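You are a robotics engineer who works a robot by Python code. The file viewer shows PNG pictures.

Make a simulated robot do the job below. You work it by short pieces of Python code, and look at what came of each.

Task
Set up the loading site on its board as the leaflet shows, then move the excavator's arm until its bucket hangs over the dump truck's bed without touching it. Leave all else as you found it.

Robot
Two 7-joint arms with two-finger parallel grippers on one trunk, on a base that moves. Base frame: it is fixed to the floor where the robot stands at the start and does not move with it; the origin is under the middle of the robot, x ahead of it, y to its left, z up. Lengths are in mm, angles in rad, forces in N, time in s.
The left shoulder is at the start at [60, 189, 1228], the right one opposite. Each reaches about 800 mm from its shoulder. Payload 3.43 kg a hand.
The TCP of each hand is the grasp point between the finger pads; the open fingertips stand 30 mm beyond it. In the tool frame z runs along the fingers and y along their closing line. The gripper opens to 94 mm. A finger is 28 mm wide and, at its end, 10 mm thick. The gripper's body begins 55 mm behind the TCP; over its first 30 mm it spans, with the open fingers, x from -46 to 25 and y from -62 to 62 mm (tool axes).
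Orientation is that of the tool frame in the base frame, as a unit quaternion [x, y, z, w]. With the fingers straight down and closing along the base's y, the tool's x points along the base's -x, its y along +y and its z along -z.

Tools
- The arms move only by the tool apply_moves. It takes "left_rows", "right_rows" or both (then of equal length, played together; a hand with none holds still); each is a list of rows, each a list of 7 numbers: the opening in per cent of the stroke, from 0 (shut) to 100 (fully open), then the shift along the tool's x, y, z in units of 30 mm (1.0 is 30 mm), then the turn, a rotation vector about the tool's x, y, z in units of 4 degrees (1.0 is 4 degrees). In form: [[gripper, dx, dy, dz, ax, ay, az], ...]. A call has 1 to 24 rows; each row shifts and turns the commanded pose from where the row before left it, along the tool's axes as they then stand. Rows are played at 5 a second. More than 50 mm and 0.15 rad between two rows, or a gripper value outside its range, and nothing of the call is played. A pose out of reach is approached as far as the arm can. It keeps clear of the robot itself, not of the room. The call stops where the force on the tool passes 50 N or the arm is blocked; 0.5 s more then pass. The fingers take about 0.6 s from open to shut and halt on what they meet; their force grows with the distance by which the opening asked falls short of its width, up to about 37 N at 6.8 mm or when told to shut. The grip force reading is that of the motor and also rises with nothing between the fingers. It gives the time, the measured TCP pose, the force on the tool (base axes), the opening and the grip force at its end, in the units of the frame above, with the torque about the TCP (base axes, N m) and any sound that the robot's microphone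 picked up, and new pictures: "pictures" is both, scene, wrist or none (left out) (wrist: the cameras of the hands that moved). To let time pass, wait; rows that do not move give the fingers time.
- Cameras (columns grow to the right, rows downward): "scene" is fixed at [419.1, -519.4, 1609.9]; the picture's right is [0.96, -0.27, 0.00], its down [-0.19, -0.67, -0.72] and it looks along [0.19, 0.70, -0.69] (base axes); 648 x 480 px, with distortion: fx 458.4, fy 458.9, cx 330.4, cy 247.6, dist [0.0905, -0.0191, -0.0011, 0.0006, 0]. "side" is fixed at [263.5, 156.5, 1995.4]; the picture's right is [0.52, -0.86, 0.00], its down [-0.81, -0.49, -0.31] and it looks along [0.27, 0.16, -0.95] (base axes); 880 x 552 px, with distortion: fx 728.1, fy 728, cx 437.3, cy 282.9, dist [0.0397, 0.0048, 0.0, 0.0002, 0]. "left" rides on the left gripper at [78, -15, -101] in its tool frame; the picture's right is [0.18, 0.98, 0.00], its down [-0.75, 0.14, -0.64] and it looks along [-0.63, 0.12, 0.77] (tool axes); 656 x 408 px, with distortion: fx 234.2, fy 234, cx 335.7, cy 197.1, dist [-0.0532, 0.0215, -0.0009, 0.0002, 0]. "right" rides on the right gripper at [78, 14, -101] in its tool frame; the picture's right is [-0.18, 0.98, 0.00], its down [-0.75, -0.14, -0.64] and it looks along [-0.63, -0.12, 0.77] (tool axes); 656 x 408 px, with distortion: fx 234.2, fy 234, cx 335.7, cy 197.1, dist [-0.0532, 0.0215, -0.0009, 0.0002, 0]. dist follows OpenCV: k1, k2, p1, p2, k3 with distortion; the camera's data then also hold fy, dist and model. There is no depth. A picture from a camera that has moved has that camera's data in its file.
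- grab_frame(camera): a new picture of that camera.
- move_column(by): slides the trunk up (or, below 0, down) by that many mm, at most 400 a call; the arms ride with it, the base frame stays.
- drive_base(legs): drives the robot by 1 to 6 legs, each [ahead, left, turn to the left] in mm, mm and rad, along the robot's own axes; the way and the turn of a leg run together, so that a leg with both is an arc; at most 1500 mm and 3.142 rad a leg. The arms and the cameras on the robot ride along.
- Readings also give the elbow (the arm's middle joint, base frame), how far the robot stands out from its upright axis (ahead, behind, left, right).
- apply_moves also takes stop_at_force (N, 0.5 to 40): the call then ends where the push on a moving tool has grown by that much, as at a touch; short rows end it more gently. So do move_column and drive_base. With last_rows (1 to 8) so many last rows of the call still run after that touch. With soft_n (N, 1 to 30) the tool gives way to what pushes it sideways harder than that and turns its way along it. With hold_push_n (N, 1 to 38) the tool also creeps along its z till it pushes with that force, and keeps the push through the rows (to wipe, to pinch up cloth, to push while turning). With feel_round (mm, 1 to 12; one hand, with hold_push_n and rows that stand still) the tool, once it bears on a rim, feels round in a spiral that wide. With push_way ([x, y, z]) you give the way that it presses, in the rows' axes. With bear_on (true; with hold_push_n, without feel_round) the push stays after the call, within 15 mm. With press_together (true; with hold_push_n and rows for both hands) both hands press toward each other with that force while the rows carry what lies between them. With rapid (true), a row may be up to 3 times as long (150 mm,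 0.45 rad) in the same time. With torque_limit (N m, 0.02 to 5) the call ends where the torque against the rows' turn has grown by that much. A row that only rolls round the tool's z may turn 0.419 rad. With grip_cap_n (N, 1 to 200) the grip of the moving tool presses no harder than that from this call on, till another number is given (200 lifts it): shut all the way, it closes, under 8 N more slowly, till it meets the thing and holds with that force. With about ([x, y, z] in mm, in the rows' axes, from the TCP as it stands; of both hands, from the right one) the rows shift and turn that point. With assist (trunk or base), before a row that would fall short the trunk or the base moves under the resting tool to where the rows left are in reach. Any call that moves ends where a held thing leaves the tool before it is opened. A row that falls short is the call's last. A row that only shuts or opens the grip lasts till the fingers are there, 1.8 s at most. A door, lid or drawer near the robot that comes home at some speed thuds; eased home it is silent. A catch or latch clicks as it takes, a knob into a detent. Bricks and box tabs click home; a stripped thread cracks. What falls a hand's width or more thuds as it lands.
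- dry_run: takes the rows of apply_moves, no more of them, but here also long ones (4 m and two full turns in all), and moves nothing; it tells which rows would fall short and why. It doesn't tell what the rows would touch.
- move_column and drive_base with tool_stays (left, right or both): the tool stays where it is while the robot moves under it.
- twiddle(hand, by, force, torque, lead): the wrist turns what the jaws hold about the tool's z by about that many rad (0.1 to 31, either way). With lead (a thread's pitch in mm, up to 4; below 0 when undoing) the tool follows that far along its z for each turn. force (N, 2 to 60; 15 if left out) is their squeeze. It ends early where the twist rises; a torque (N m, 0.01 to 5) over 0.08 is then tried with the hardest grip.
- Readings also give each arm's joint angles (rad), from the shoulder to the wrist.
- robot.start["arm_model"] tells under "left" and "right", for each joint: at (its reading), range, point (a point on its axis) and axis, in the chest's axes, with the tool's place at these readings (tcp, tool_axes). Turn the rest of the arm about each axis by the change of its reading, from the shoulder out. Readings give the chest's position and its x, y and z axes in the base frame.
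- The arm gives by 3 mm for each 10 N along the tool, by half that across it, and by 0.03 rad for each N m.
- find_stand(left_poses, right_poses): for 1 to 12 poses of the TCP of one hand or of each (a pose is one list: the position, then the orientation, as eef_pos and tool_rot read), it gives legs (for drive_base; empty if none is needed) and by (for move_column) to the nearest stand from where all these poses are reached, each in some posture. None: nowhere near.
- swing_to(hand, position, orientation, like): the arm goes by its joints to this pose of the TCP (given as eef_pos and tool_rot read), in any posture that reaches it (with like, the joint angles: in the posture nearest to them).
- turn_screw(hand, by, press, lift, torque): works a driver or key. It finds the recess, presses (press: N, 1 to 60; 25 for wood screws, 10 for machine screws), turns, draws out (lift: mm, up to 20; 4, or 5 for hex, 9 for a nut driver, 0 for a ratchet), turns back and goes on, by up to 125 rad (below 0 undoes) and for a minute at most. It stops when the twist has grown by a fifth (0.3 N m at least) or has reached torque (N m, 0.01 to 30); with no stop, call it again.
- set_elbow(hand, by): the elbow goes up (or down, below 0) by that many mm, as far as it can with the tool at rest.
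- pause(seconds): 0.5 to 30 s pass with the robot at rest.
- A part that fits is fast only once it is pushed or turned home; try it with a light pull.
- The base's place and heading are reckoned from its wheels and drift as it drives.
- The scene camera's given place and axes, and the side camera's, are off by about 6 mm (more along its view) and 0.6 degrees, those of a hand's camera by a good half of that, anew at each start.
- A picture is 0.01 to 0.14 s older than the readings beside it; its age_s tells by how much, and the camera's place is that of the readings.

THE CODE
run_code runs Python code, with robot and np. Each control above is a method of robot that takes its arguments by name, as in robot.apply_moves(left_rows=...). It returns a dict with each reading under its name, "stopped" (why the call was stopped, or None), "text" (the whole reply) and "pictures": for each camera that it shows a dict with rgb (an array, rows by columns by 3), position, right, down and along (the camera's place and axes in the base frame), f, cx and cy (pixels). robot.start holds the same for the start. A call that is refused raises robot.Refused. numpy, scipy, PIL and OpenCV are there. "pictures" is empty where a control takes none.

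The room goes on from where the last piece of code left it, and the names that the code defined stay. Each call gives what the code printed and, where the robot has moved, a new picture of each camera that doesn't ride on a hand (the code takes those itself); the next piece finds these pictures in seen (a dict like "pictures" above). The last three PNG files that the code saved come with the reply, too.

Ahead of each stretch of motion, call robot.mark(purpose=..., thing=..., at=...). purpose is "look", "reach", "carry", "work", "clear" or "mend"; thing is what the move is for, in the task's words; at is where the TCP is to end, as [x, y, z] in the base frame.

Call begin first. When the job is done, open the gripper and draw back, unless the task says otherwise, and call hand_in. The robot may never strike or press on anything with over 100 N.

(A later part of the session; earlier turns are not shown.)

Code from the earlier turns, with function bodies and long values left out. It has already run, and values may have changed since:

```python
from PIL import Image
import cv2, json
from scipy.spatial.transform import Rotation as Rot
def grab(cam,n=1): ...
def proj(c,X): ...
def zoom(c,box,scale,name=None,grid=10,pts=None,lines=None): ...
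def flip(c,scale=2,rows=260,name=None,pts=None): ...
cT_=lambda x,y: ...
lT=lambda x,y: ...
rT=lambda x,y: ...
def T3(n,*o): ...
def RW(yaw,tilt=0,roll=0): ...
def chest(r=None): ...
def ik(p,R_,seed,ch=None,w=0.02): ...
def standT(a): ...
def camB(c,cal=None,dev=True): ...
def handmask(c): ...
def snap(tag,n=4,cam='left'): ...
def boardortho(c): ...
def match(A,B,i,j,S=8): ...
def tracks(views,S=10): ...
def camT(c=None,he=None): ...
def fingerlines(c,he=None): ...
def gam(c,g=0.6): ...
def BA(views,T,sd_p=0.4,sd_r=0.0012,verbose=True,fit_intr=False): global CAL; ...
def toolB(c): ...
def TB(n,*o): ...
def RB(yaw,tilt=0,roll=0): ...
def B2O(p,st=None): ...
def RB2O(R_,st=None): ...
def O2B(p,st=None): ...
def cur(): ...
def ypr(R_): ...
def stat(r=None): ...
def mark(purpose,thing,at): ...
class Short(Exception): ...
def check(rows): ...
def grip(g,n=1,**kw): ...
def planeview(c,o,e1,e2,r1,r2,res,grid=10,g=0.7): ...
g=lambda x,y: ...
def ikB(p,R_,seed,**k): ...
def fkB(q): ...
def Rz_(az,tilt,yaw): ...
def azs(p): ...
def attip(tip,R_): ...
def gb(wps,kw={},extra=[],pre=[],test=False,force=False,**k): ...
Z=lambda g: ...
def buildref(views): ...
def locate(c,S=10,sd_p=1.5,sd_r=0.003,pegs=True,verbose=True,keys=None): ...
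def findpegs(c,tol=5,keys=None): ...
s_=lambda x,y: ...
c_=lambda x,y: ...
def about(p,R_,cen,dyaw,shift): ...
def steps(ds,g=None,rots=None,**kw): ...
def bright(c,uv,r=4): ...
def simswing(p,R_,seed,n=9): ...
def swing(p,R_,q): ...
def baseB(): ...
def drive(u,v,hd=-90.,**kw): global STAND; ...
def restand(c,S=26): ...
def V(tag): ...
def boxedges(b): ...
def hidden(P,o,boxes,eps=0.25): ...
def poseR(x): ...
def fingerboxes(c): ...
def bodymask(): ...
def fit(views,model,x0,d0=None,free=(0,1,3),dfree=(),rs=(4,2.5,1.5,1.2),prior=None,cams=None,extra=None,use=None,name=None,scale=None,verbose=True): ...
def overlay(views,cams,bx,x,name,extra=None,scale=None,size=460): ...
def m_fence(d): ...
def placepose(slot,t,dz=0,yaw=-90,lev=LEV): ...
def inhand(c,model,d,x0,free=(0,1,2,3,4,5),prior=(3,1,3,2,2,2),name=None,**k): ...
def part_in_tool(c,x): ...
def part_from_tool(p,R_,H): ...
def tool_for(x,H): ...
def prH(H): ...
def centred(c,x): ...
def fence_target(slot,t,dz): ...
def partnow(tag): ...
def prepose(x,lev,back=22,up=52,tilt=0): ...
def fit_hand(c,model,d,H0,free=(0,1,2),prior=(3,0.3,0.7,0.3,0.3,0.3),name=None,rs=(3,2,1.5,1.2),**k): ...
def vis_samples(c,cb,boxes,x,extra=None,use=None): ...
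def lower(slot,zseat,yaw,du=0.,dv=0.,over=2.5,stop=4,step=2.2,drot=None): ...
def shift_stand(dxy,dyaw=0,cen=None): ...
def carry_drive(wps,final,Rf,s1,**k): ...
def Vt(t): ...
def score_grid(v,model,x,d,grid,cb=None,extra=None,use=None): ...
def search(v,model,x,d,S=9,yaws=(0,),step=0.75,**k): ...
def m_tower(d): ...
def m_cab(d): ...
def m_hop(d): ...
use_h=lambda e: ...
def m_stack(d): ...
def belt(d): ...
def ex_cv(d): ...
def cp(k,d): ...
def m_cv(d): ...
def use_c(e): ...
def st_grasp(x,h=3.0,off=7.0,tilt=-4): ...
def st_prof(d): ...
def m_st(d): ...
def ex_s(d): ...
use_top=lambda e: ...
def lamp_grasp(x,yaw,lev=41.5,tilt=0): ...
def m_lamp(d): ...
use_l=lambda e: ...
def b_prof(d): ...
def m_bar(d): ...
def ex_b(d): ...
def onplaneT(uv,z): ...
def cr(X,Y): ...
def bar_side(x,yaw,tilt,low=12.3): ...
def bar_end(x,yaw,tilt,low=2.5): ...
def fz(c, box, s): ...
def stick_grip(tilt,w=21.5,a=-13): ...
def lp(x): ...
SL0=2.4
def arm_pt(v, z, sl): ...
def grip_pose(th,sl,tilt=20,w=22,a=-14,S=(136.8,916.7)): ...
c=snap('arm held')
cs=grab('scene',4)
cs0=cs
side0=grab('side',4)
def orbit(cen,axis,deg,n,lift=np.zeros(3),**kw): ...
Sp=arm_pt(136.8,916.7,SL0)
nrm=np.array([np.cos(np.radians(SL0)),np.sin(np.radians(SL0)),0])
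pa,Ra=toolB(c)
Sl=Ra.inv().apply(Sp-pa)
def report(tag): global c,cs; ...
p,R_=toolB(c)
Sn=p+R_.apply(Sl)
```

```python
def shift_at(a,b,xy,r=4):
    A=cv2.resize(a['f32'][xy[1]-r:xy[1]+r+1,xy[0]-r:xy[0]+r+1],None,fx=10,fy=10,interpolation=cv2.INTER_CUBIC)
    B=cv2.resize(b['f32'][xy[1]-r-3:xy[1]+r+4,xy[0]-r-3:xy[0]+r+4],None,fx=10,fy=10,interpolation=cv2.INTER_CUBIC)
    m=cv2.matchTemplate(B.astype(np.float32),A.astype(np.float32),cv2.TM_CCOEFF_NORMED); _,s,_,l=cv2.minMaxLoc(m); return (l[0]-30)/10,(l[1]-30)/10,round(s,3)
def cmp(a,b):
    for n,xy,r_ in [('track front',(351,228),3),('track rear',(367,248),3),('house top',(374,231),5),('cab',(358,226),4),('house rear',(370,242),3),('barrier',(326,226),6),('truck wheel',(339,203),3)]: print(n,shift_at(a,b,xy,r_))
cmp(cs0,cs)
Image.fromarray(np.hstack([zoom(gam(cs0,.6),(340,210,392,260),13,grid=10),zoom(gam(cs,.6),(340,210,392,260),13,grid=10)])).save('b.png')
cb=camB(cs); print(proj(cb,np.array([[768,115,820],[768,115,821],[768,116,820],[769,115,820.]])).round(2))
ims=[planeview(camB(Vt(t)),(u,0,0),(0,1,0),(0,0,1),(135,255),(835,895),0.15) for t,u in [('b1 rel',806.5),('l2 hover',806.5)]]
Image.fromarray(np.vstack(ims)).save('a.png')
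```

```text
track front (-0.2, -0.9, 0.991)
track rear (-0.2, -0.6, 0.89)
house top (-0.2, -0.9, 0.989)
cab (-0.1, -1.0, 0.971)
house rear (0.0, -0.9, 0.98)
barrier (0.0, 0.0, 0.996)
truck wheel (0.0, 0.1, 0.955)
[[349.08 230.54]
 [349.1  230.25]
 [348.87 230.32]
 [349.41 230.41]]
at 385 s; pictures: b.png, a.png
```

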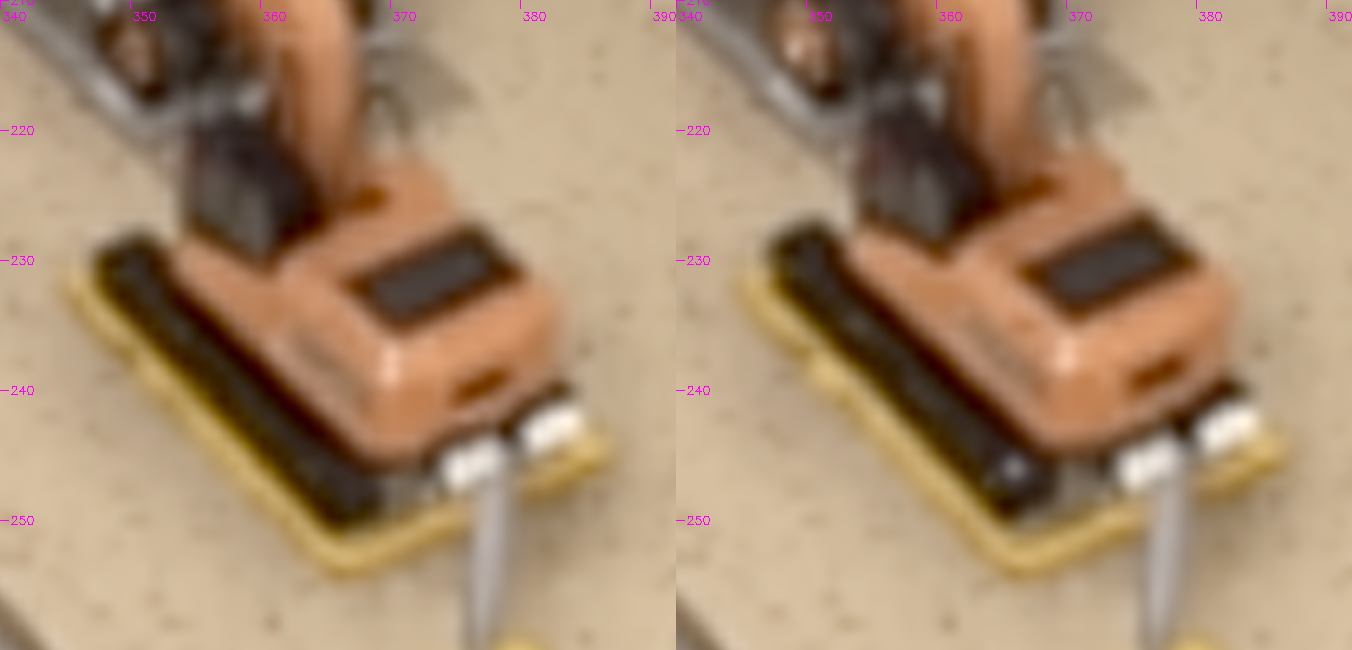

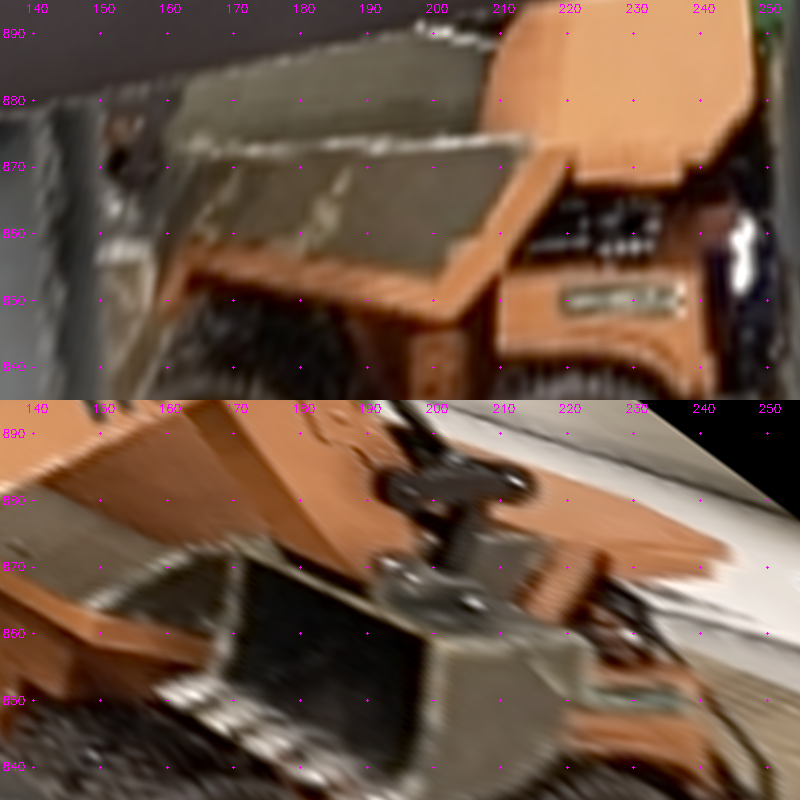

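```python
TL={k:Ra.inv().apply(arm_pt(*v,SL0)-pa) for k,v in dict(teeth=(146,860.3),centre=(159,871),heel=(165,867),back=(169,881),front=(151,881)).items()}
def bucket(cc=None):
    p,R_=toolB(cc or c); print({k:(p+R_.apply(v)).round(1).tolist() for k,v in TL.items()})
bucket()
Fp=arm_pt(83.5,840,SL0)+[0.7,0,0]
p,R_=toolB(c); mark('work',"excavator's arm",Fp+Rot.from_rotvec(np.radians(4)*nrm).apply(p-Fp))
r=orbit(Fp,nrm,4,4,stop_at_force=3.5)
report('boom up'); bucket(); cmp(cs0,cs)
```

```text
{'teeth': [788.0, 180.3, 878.6], 'centre': [787.9, 183.6, 895.1], 'heel': [787.6, 190.8, 895.8], 'back': [787.8, 185.1, 909.2], 'front': [788.4, 171.1, 897.8]}
t 386.4 stop None | B [786.8 148.7 942.5] ypr [-87.67 -22.63   0.1 ] | F [-0.1 -0.6 -0.7] M [ 0.01 -0.02  0.06] | open 8.5 gf 24.5 | q [ 1.69  0.56  0.38  1.64 -0.69  0.65 -1.08]
locate boom up patches 50 pegs 0 med 0.05 inl 50 dev [ 0.54 -0.9   0.56] [0.01 0.06 0.07] -> tool [787.27 147.87 943.06] [-8.762e+01 -2.264e+01  4.000e-02]
pivot now [788.43 133.18 920.89] was [789.17 136.74 916.7 ]
{'teeth': [786.4, 178.2, 885.8], 'centre': [786.3, 180.5, 902.5], 'heel': [786.0, 187.6, 903.6], 'back': [786.3, 181.0, 916.6], 'front': [786.9, 167.8, 904.4]}
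track front (-0.8, -1.8, 0.979)
track rear (-0.5, -0.4, 0.921)
house top (-0.4, -0.4, 0.988)
cab (-0.4, -1.1, 0.978)
house rear (-0.6, -0.2, 0.973)
barrier (0.1, 0.1, 0.996)
truck wheel (0.0, 0.0, 0.966)
at 386 s; pictures: scene, side, b.png, a.png
```

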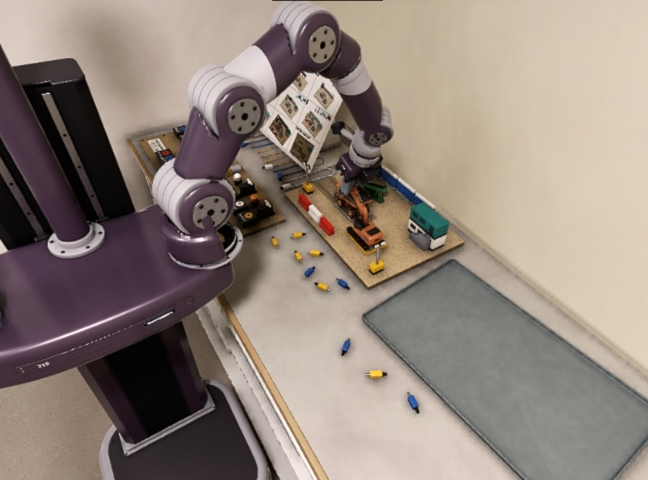

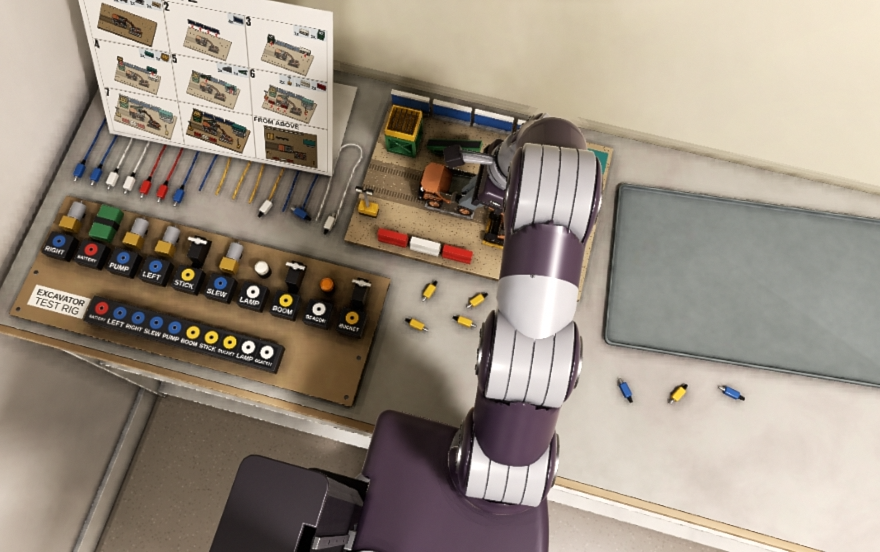

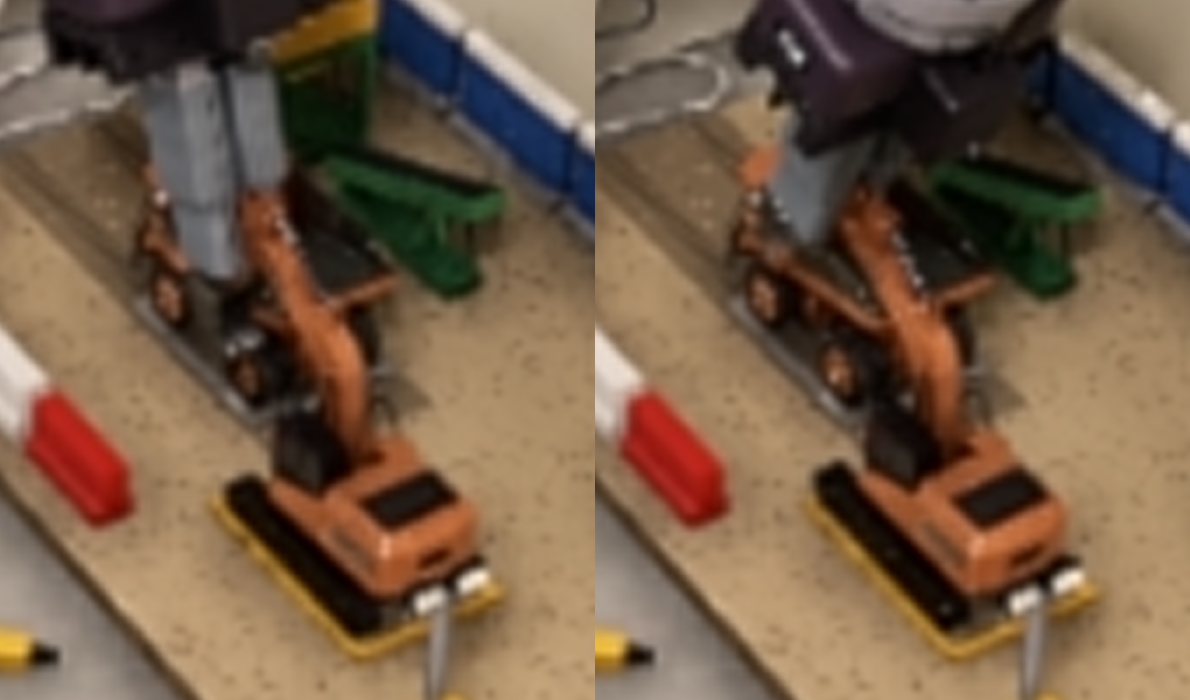

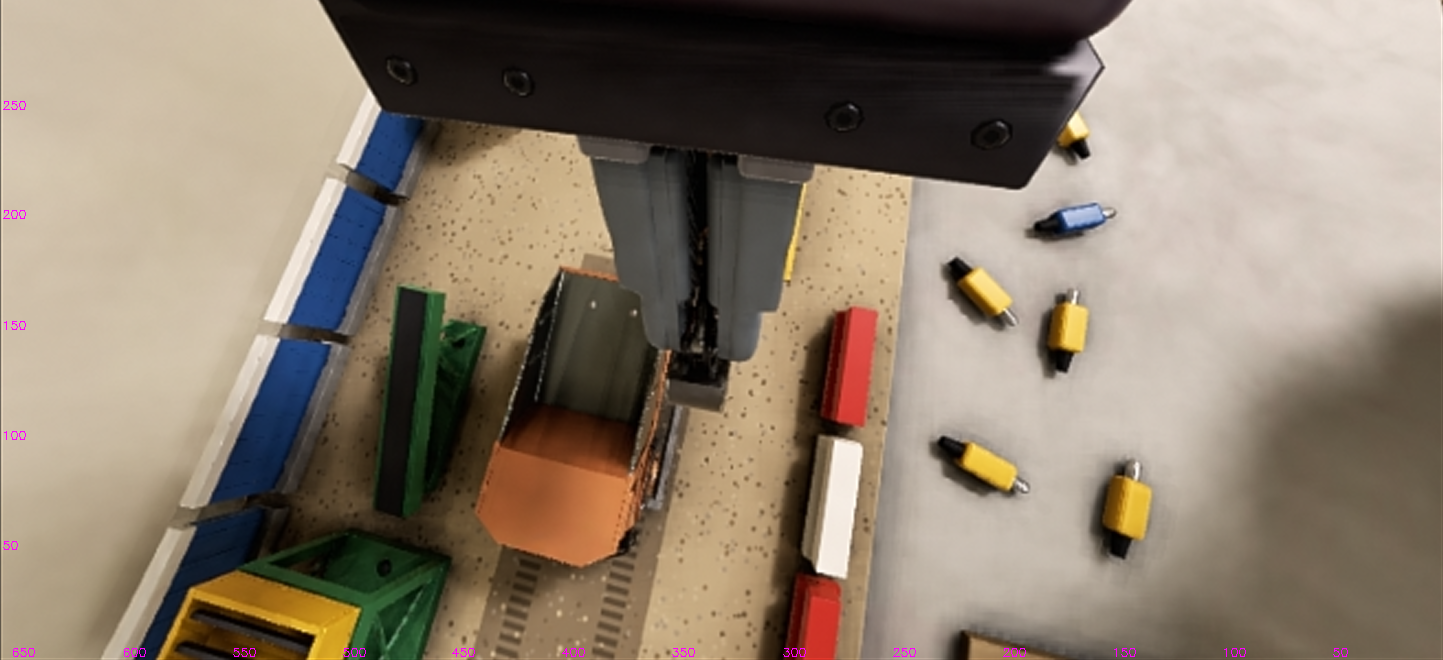

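```python
p1,R1=toolB(Vt('arm 39')); p2,R2=toolB(c); cb=camB(cs)
def mv(X): return p2+(R2*R1.inv()).apply(np.asarray(X,float)-p1)
for n,X in [('track front',(770,116,824)),('track rear',(770,38,822)),('house top',(792,48,856)),('cab',(778,85,855)),('house rear',(775,33,840)),('bottom front',(770,112,810)),('bottom rear',(770,40,810)),('foot',(792,84,840))]:
    X=np.array(X,float); print(n,proj(cb,X).round(0),(mv(X)-X).round(1),(proj(cb,mv(X))-proj(cb,X)).round(2))
sd=grab('side',4); sd['fixed']='side'
Image.fromarray(np.hstack([zoom(gam(side0,.6),(470,195,555,270),8,grid=10),zoom(gam(sd,.6),(470,195,555,270),8,grid=10)])).save('a.png')
Image.fromarray(np.hstack([zoom(gam(cs0,.6),(340,210,392,260),13,grid=10),zoom(gam(cs,.6),(340,210,392,260),13,grid=10)])).save('b.png')
a=planeview(camB(Vt('b1 high')),(764,0,0),(0,1,0),(0,0,1),(15,135),(800,870),0.12,grid=10); Image.fromarray(a).save('c.png')
```

```text
track front [350. 229.] [-1.4  1.5  3.1] [-0.73 -1.06]
track rear [367. 247.] [-1.2  1.8 -1.9] [-0.87  0.29]
house top [373. 232.] [-1.2 -0.3 -1.3] [-0.37  0.65]
cab [360. 225.] [-1.3 -0.4  1.1] [-0.33 -0.06]
house rear [370. 242.] [-1.2  0.7 -2.3] [-0.63  0.68]
bottom front [350. 234.] [-1.4  2.4  2.9] [-0.92 -1.19]
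bottom rear [366. 250.] [-1.2  2.6 -1.7] [-1.03  0.06]
foot [364. 228.] [-1.3  0.6  1. ] [-0.55 -0.27]
at 386 s; pictures: a.png, b.png, c.png
```

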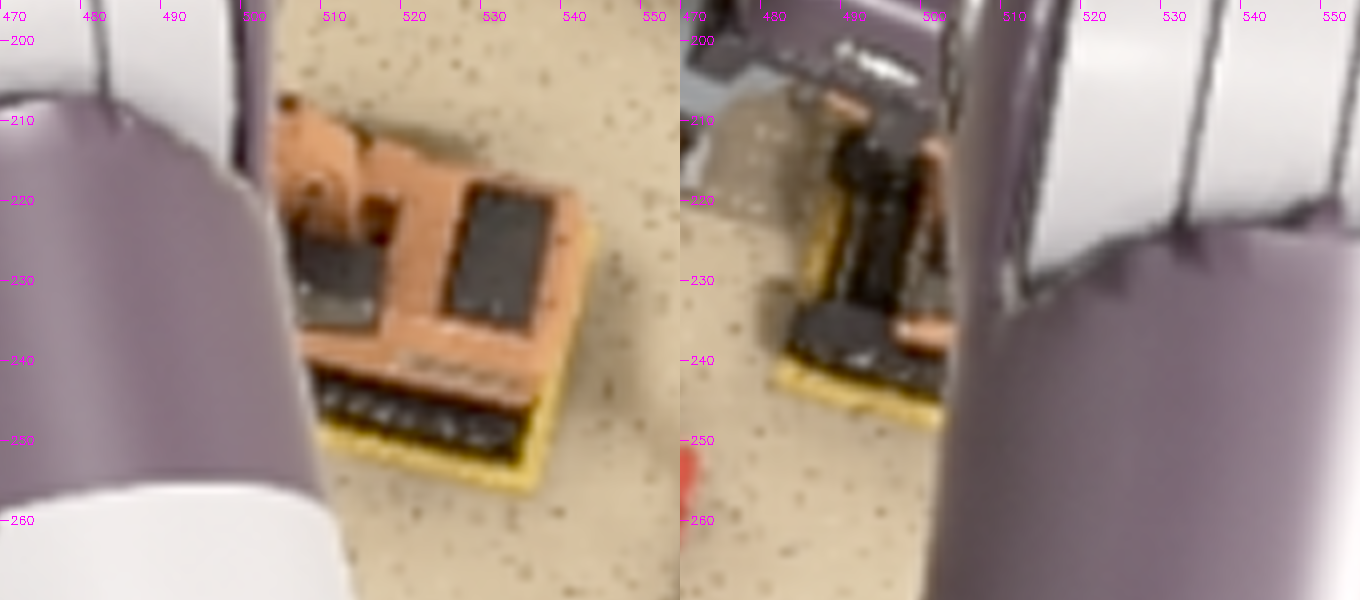

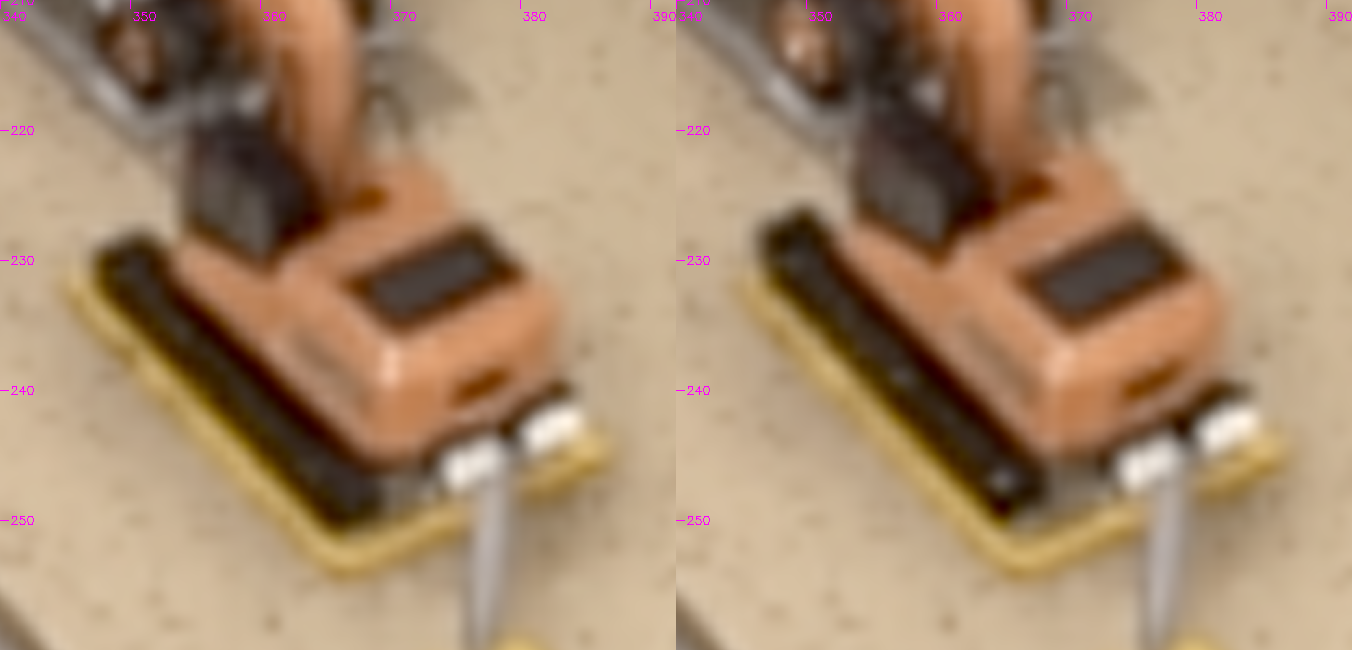

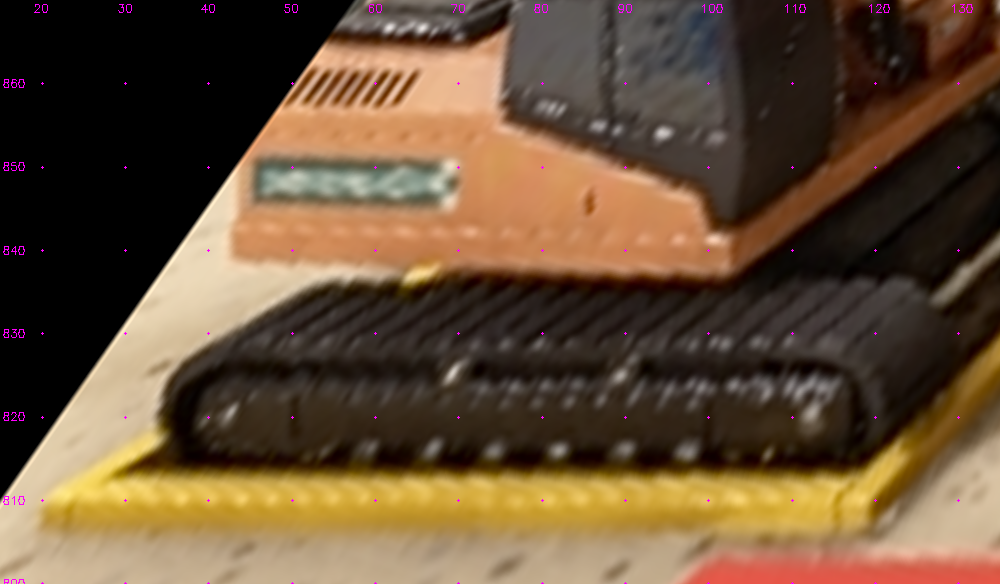

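```python
p,R_=toolB(c); mark('work',"excavator's arm",p+[0.6,-2.3,-2.7])
r=steps([[0.4,-1.3,0],[0.2,-0.8,-0.6],[0,-0.2,-0.7],[0,0,-0.7],[0,0,-0.7]],stop_at_force=3)
report('boom up2'); bucket(); cmp(cs0,cs); print(toolB(c)[0]-p)
Image.fromarray(np.hstack([zoom(gam(cs0,.6),(340,210,392,260),13,grid=10),zoom(gam(cs,.6),(340,210,392,260),13,grid=10)])).save('b.png')
```

```text
t 387.8 stop None | B [787.3 145.1 940.3] ypr [-87.72 -22.54   0.  ] | F [0.2 0.8 0.9] M [-0.07 -0.02  0.04] | open 8.5 gf 24.5 | q [ 1.68  0.56  0.38  1.63 -0.69  0.65 -1.07]
locate boom up2 patches 48 pegs 0 med 0.04 inl 47 dev [ 0.33  0.11 -0.09] [0.01 0.02 0.06] -> tool [787.57 145.19 940.25] [-8.766e+01 -2.254e+01 -2.000e-02]
pivot now [788.7  130.46 918.11] was [789.17 136.74 916.7 ]
{'teeth': [786.7, 175.4, 882.9], 'centre': [786.6, 177.7, 899.6], 'heel': [786.3, 184.8, 900.7], 'back': [786.5, 178.3, 913.7], 'front': [787.1, 165.1, 901.5]}
track front (0.3, 0.2, 0.995)
track rear (0.3, 0.5, 0.962)
house top (0.5, 0.5, 0.993)
cab (0.5, 0.3, 0.975)
house rear (0.2, 0.5, 0.937)
barrier (0.0, 0.0, 0.996)
truck wheel (0.0, 0.0, 0.959)
[ 0.29547376 -2.67760508 -2.80913687]
at 388 s; pictures: scene, side, a.png, b.png
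```

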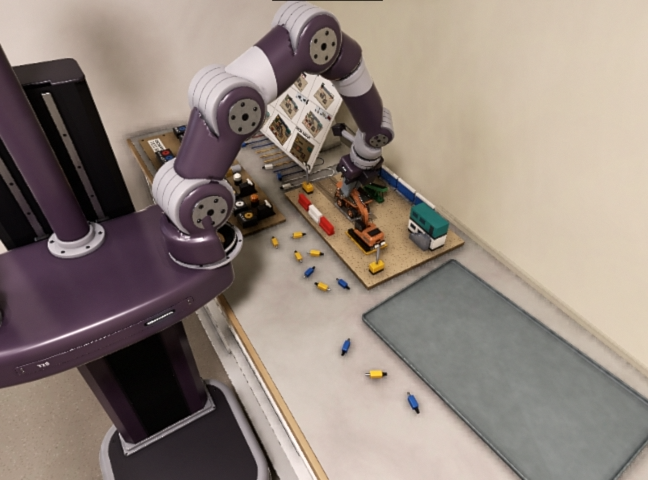

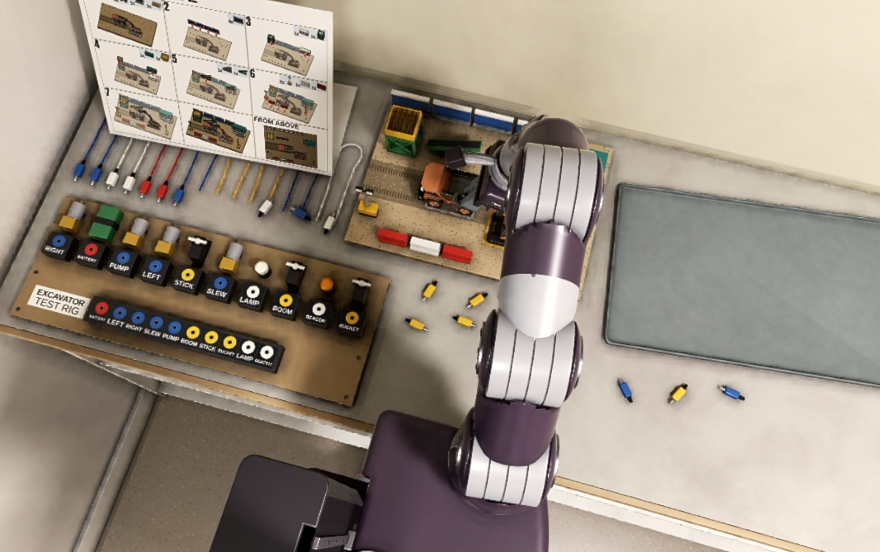

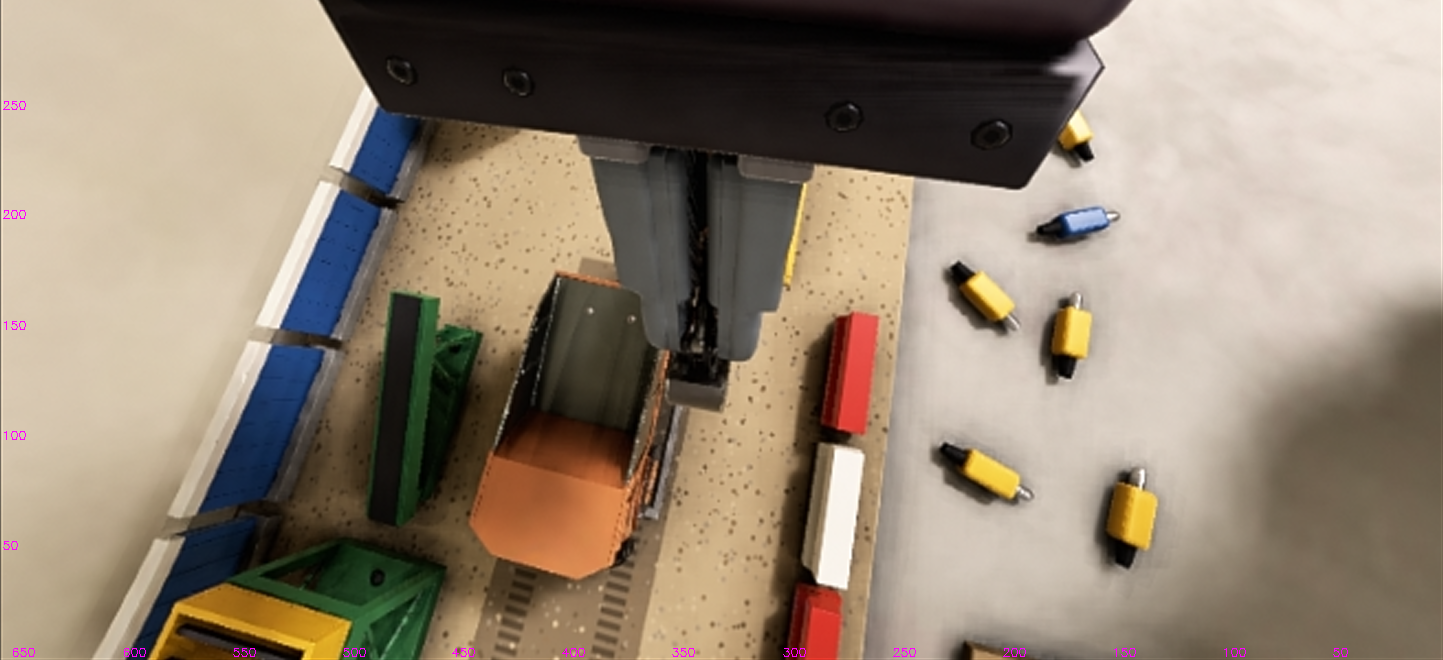

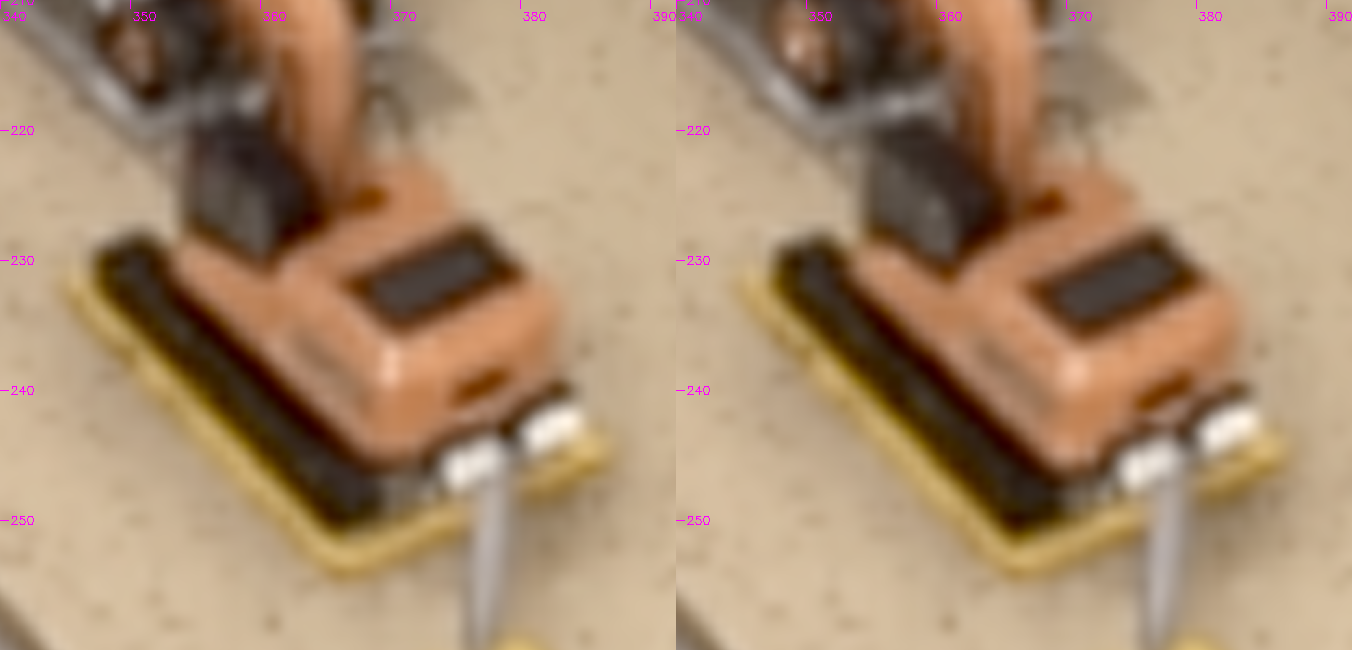

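```python
AX2=np.array([791.6,73.2,900.]); p,R_=toolB(c)
mark('work',"excavator's arm",AX2+Rot.from_euler('z',np.radians(-25)).apply(p-AX2))
r=orbit(AX2,(0,0,1),-10,5,lift=np.array([0,0.8,0.]),stop_at_force=4)
report('slew 10'); bucket(); cmp(cs0,cs)
Image.fromarray(np.hstack([zoom(gam(cs0,.6),(340,210,392,260),13,grid=10),zoom(gam(cs,.6),(340,210,392,260),13,grid=10)])).save('b.png')
```

```text
t 389.4 stop None | B [800.  145.  940.5] ypr [-9.778e+01 -2.254e+01 -7.000e-02] | F [-0.3  0.6  0.4] M [-0.02 -0.04  0.07] | open 8.6 gf 24.3 | q [ 1.68  0.56  0.38  1.64 -0.74  0.59 -1.19]
locate slew 10 patches 57 pegs 0 med 0.05 inl 57 dev [ 0.28 -0.17 -0.58] [0.04 0.04 0.19] -> tool [800.34 144.79 939.91] [-97.61 -22.58  -0.12]
pivot now [798.89 130.1  917.76] was [789.17 136.74 916.7 ]
{'teeth': [804.6, 174.8, 882.6], 'centre': [804.9, 177.0, 899.3], 'heel': [805.8, 184.1, 900.4], 'back': [805.0, 177.6, 913.4], 'front': [803.3, 164.5, 901.2]}
track front (0.8, 0.2, 0.973)
track rear (0.3, 0.8, 0.892)
house top (-1.0, 1.1, 0.956)
cab (0.5, -0.5, 0.927)
house rear (-1.9, 0.9, 0.934)
barrier (0.1, 0.1, 0.996)
truck wheel (0.1, 0.0, 0.97)
at 390 s; pictures: scene, side, a.png, b.png
```

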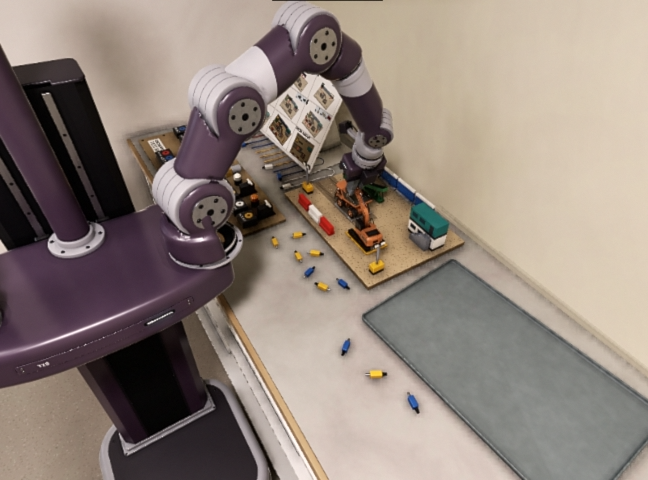

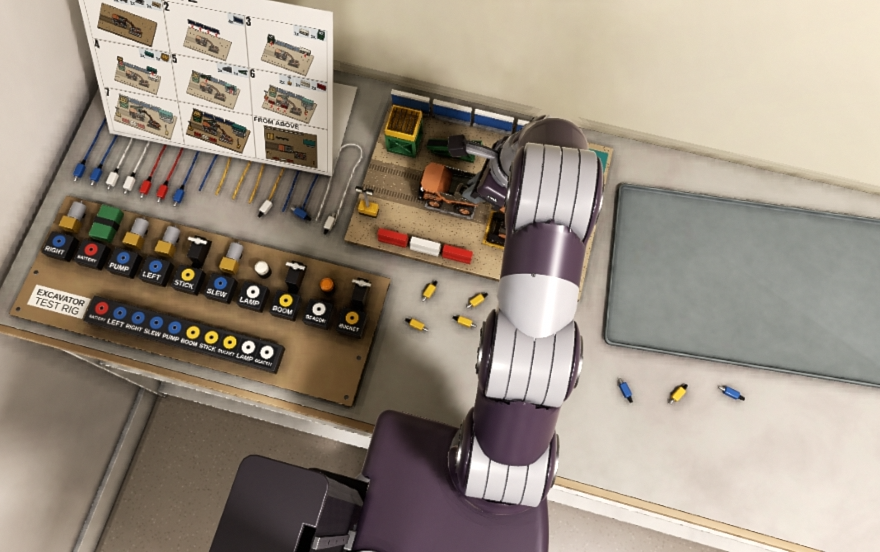

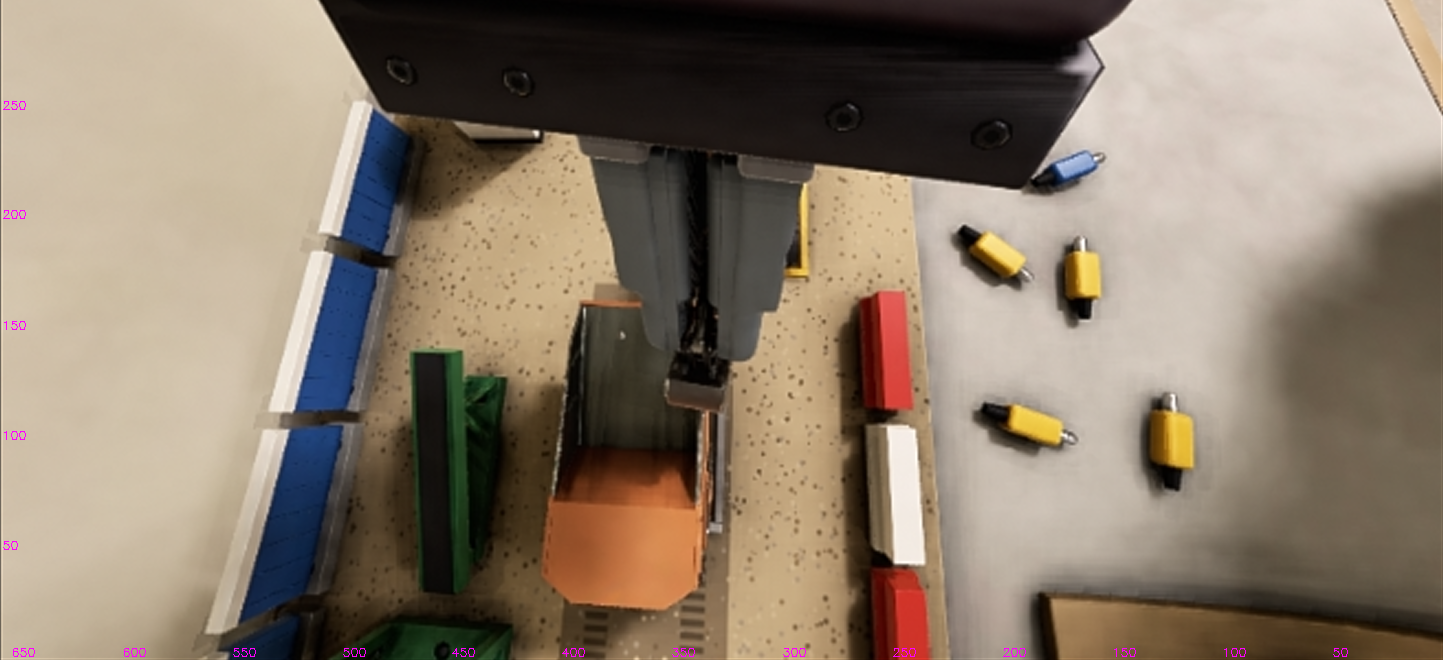

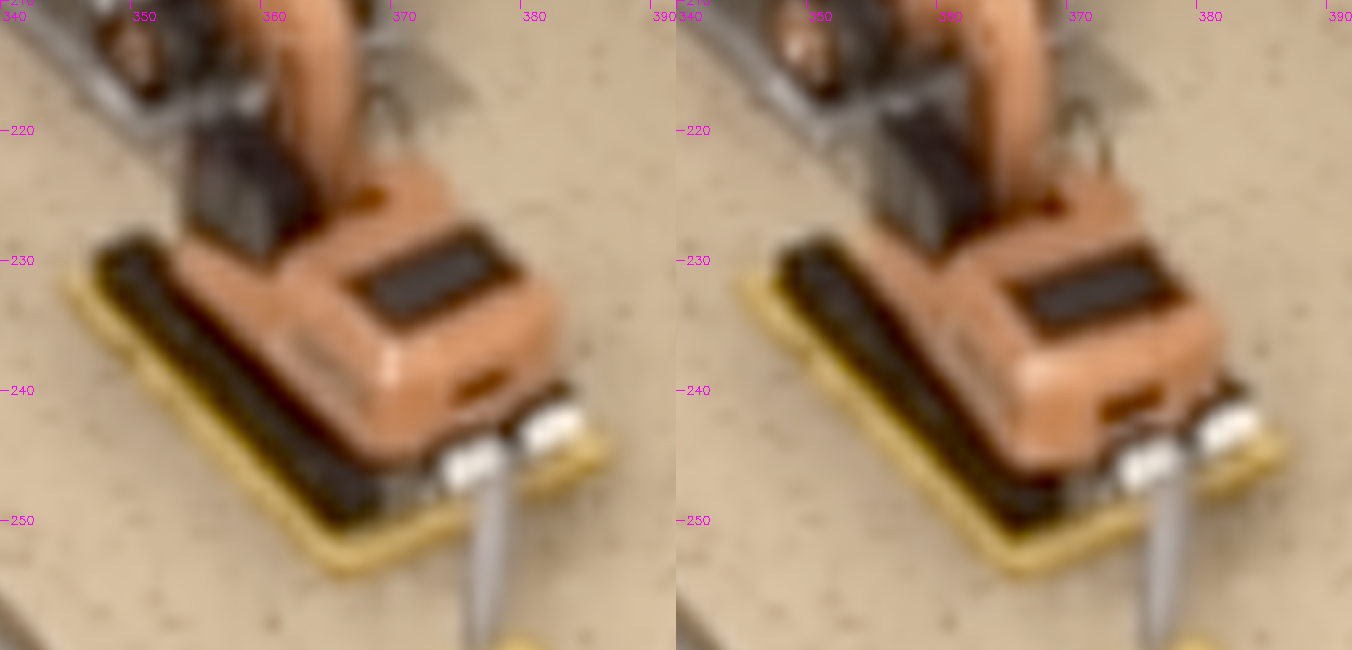

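```python
AX3=AX2+[0.2,0.8,0]
r=orbit(AX3,(0,0,1),-15.3,7,lift=np.array([0,0.8,0.2]),stop_at_force=4)
report('slew 25'); bucket(); cmp(cs0,cs)
Image.fromarray(np.hstack([zoom(gam(cs0,.6),(340,210,392,260),13,grid=10),zoom(gam(cs,.6),(340,210,392,260),13,grid=10)])).save('b.png')
```

```text
t 391.5 stop None | B [816.9 141.6 940.6] ypr [-113.21  -22.65   -0.37] | F [ 0.8  0.8 -0. ] M [-0.01 -0.02  0.07] | open 8.6 gf 24.5 | q [ 1.69  0.56  0.38  1.65 -0.81  0.49 -1.38]
locate slew 25 patches 59 pegs 0 med 0.04 inl 58 dev [ 0.74 -0.8  -0.03] [-0.04 -0.07  0.11] -> tool [817.92 140.75 940.38] [-113.05  -22.61   -0.27]
pivot now [812.57 127.01 918.22] was [789.17 136.74 916.7 ]
{'teeth': [829.8, 168.6, 883.1], 'centre': [830.8, 170.7, 899.8], 'heel': [833.5, 177.3, 900.9], 'back': [831.0, 171.2, 913.9], 'front': [825.9, 159.0, 901.7]}
track front (0.2, 0.0, 0.917)
track rear (0.3, 0.8, 0.859)
house top (-3.0, 1.5, 0.85)
cab (0.0, -2.0, 0.784)
house rear (3.0, -2.3, 0.572)
barrier (0.0, 0.0, 0.995)
truck wheel (0.1, 0.0, 0.97)
at 392 s; pictures: scene, side, a.png, b.png
```

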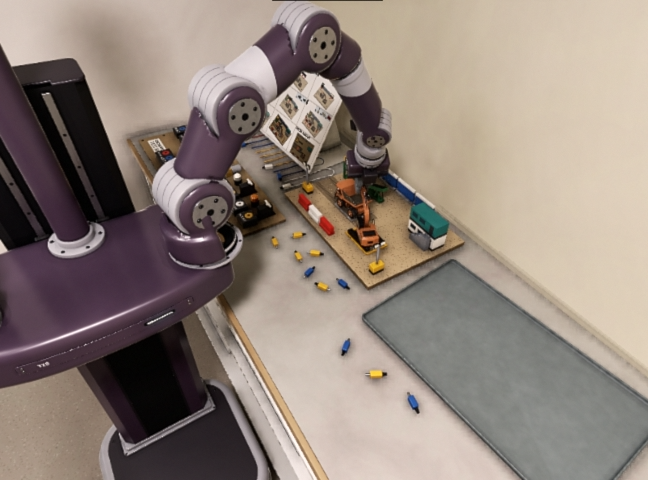

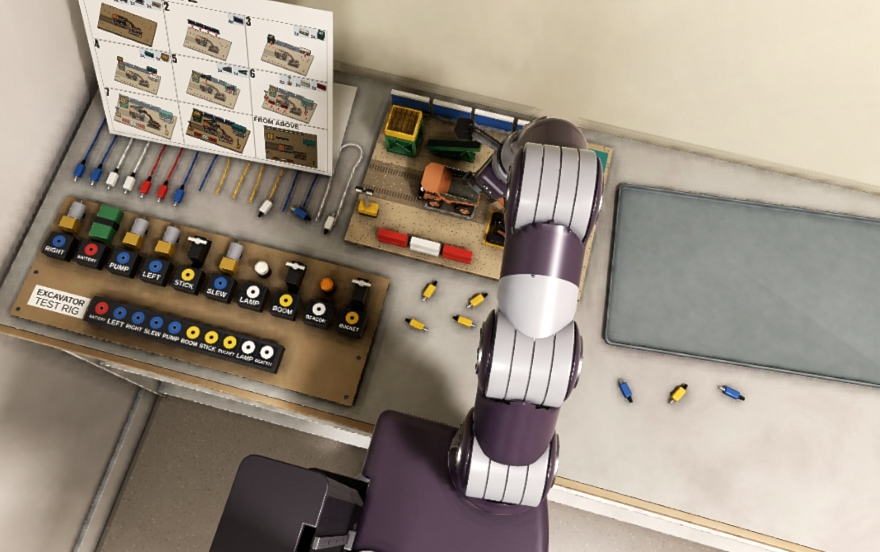

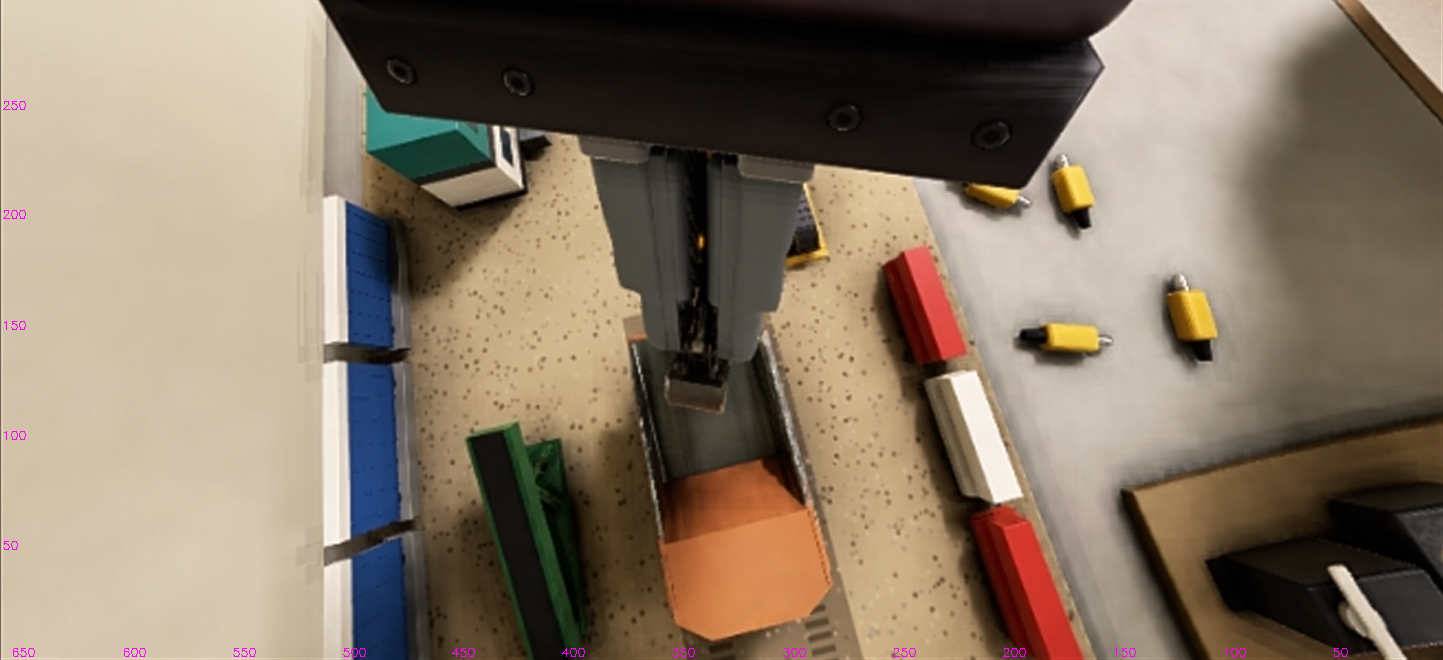

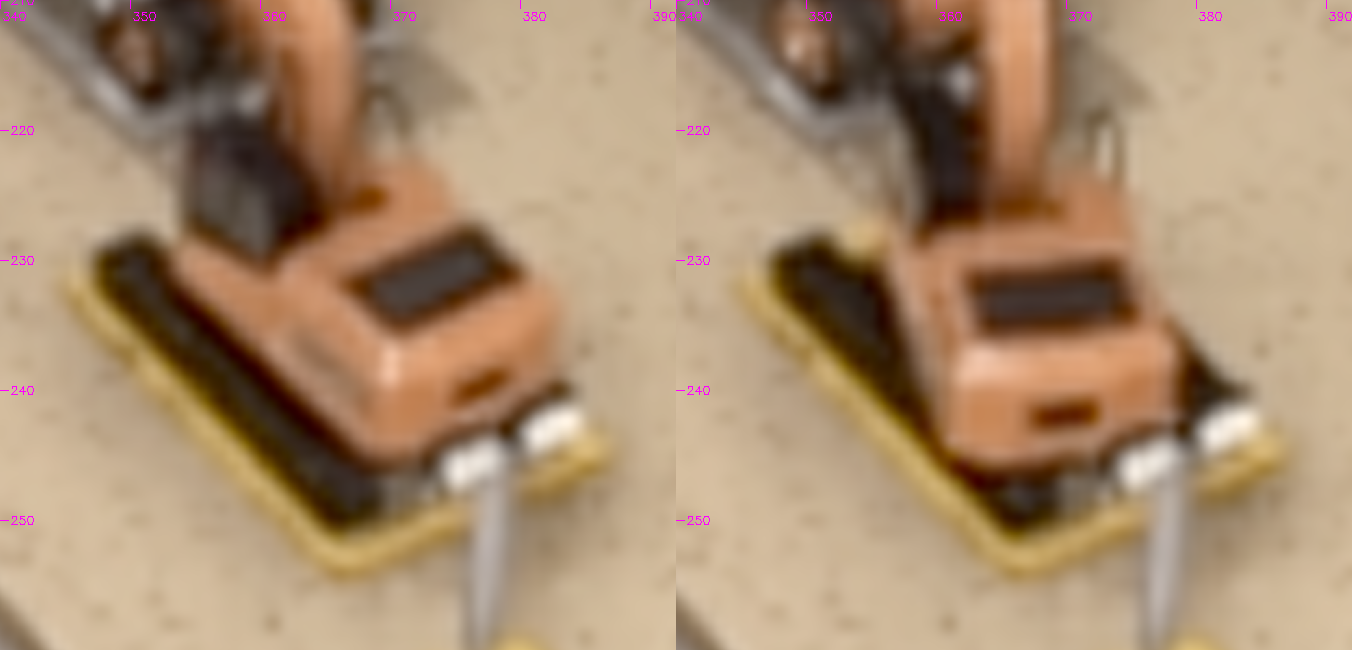

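```python
p,R_=toolB(c); e=p-R_.apply([0,0,55])
mark('clear',"excavator's arm",e)
cs1=cs
r=gb([(e,R_,45)],pre=[Z(18),Z(30),Z(32)],vmax=18,blend=10)
c=snap('arm rel'); locate(c)
cs=grab('scene',4); cs['fixed']='scene'; cmp(cs1,cs)
flip(c,2.2,300,'a.png')
P=np.array([p+R_.apply(v) for v in TL.values()]); TLW=P
o=zoom(gam(c,0.6),(280,40,400,170),7,grid=10,pts=proj(camB(c),P)); Image.fromarray(np.ascontiguousarray(o[::-1,::-1])).save('b.png')
```

```text
t 394.0 stop None | B [808.4 119.8 989.9] ypr [-113.22  -22.66   -0.39] | F [-0.6 -0.2 -0.4] M [ 0.02 -0.01 -0.02] | open 41.7 gf 0.1 | q [ 1.64  0.45  0.31  1.73 -0.69  0.58 -1.47]
    rows 8 miss [-1.5 -1.4 -1.3] [ 0.09  0.07 -0.13]
locate arm rel patches 57 pegs 0 med 0.05 inl 57 dev [1.02 1.14 0.53] [ 0.03 -0.07  0.11] -> tool [809.59 121.03 990.36] [-113.09  -22.72   -0.33]
track front (0.1, 0.0, 0.998)
track rear (0.1, -0.1, 0.972)
house top (0.1, 0.0, 0.994)
cab (0.0, 0.0, 0.991)
house rear (0.0, -0.1, 0.988)
barrier (0.0, 0.0, 0.996)
truck wheel (0.0, 0.0, 0.996)
at 394 s; pictures: scene, side, a.png, b.png
```

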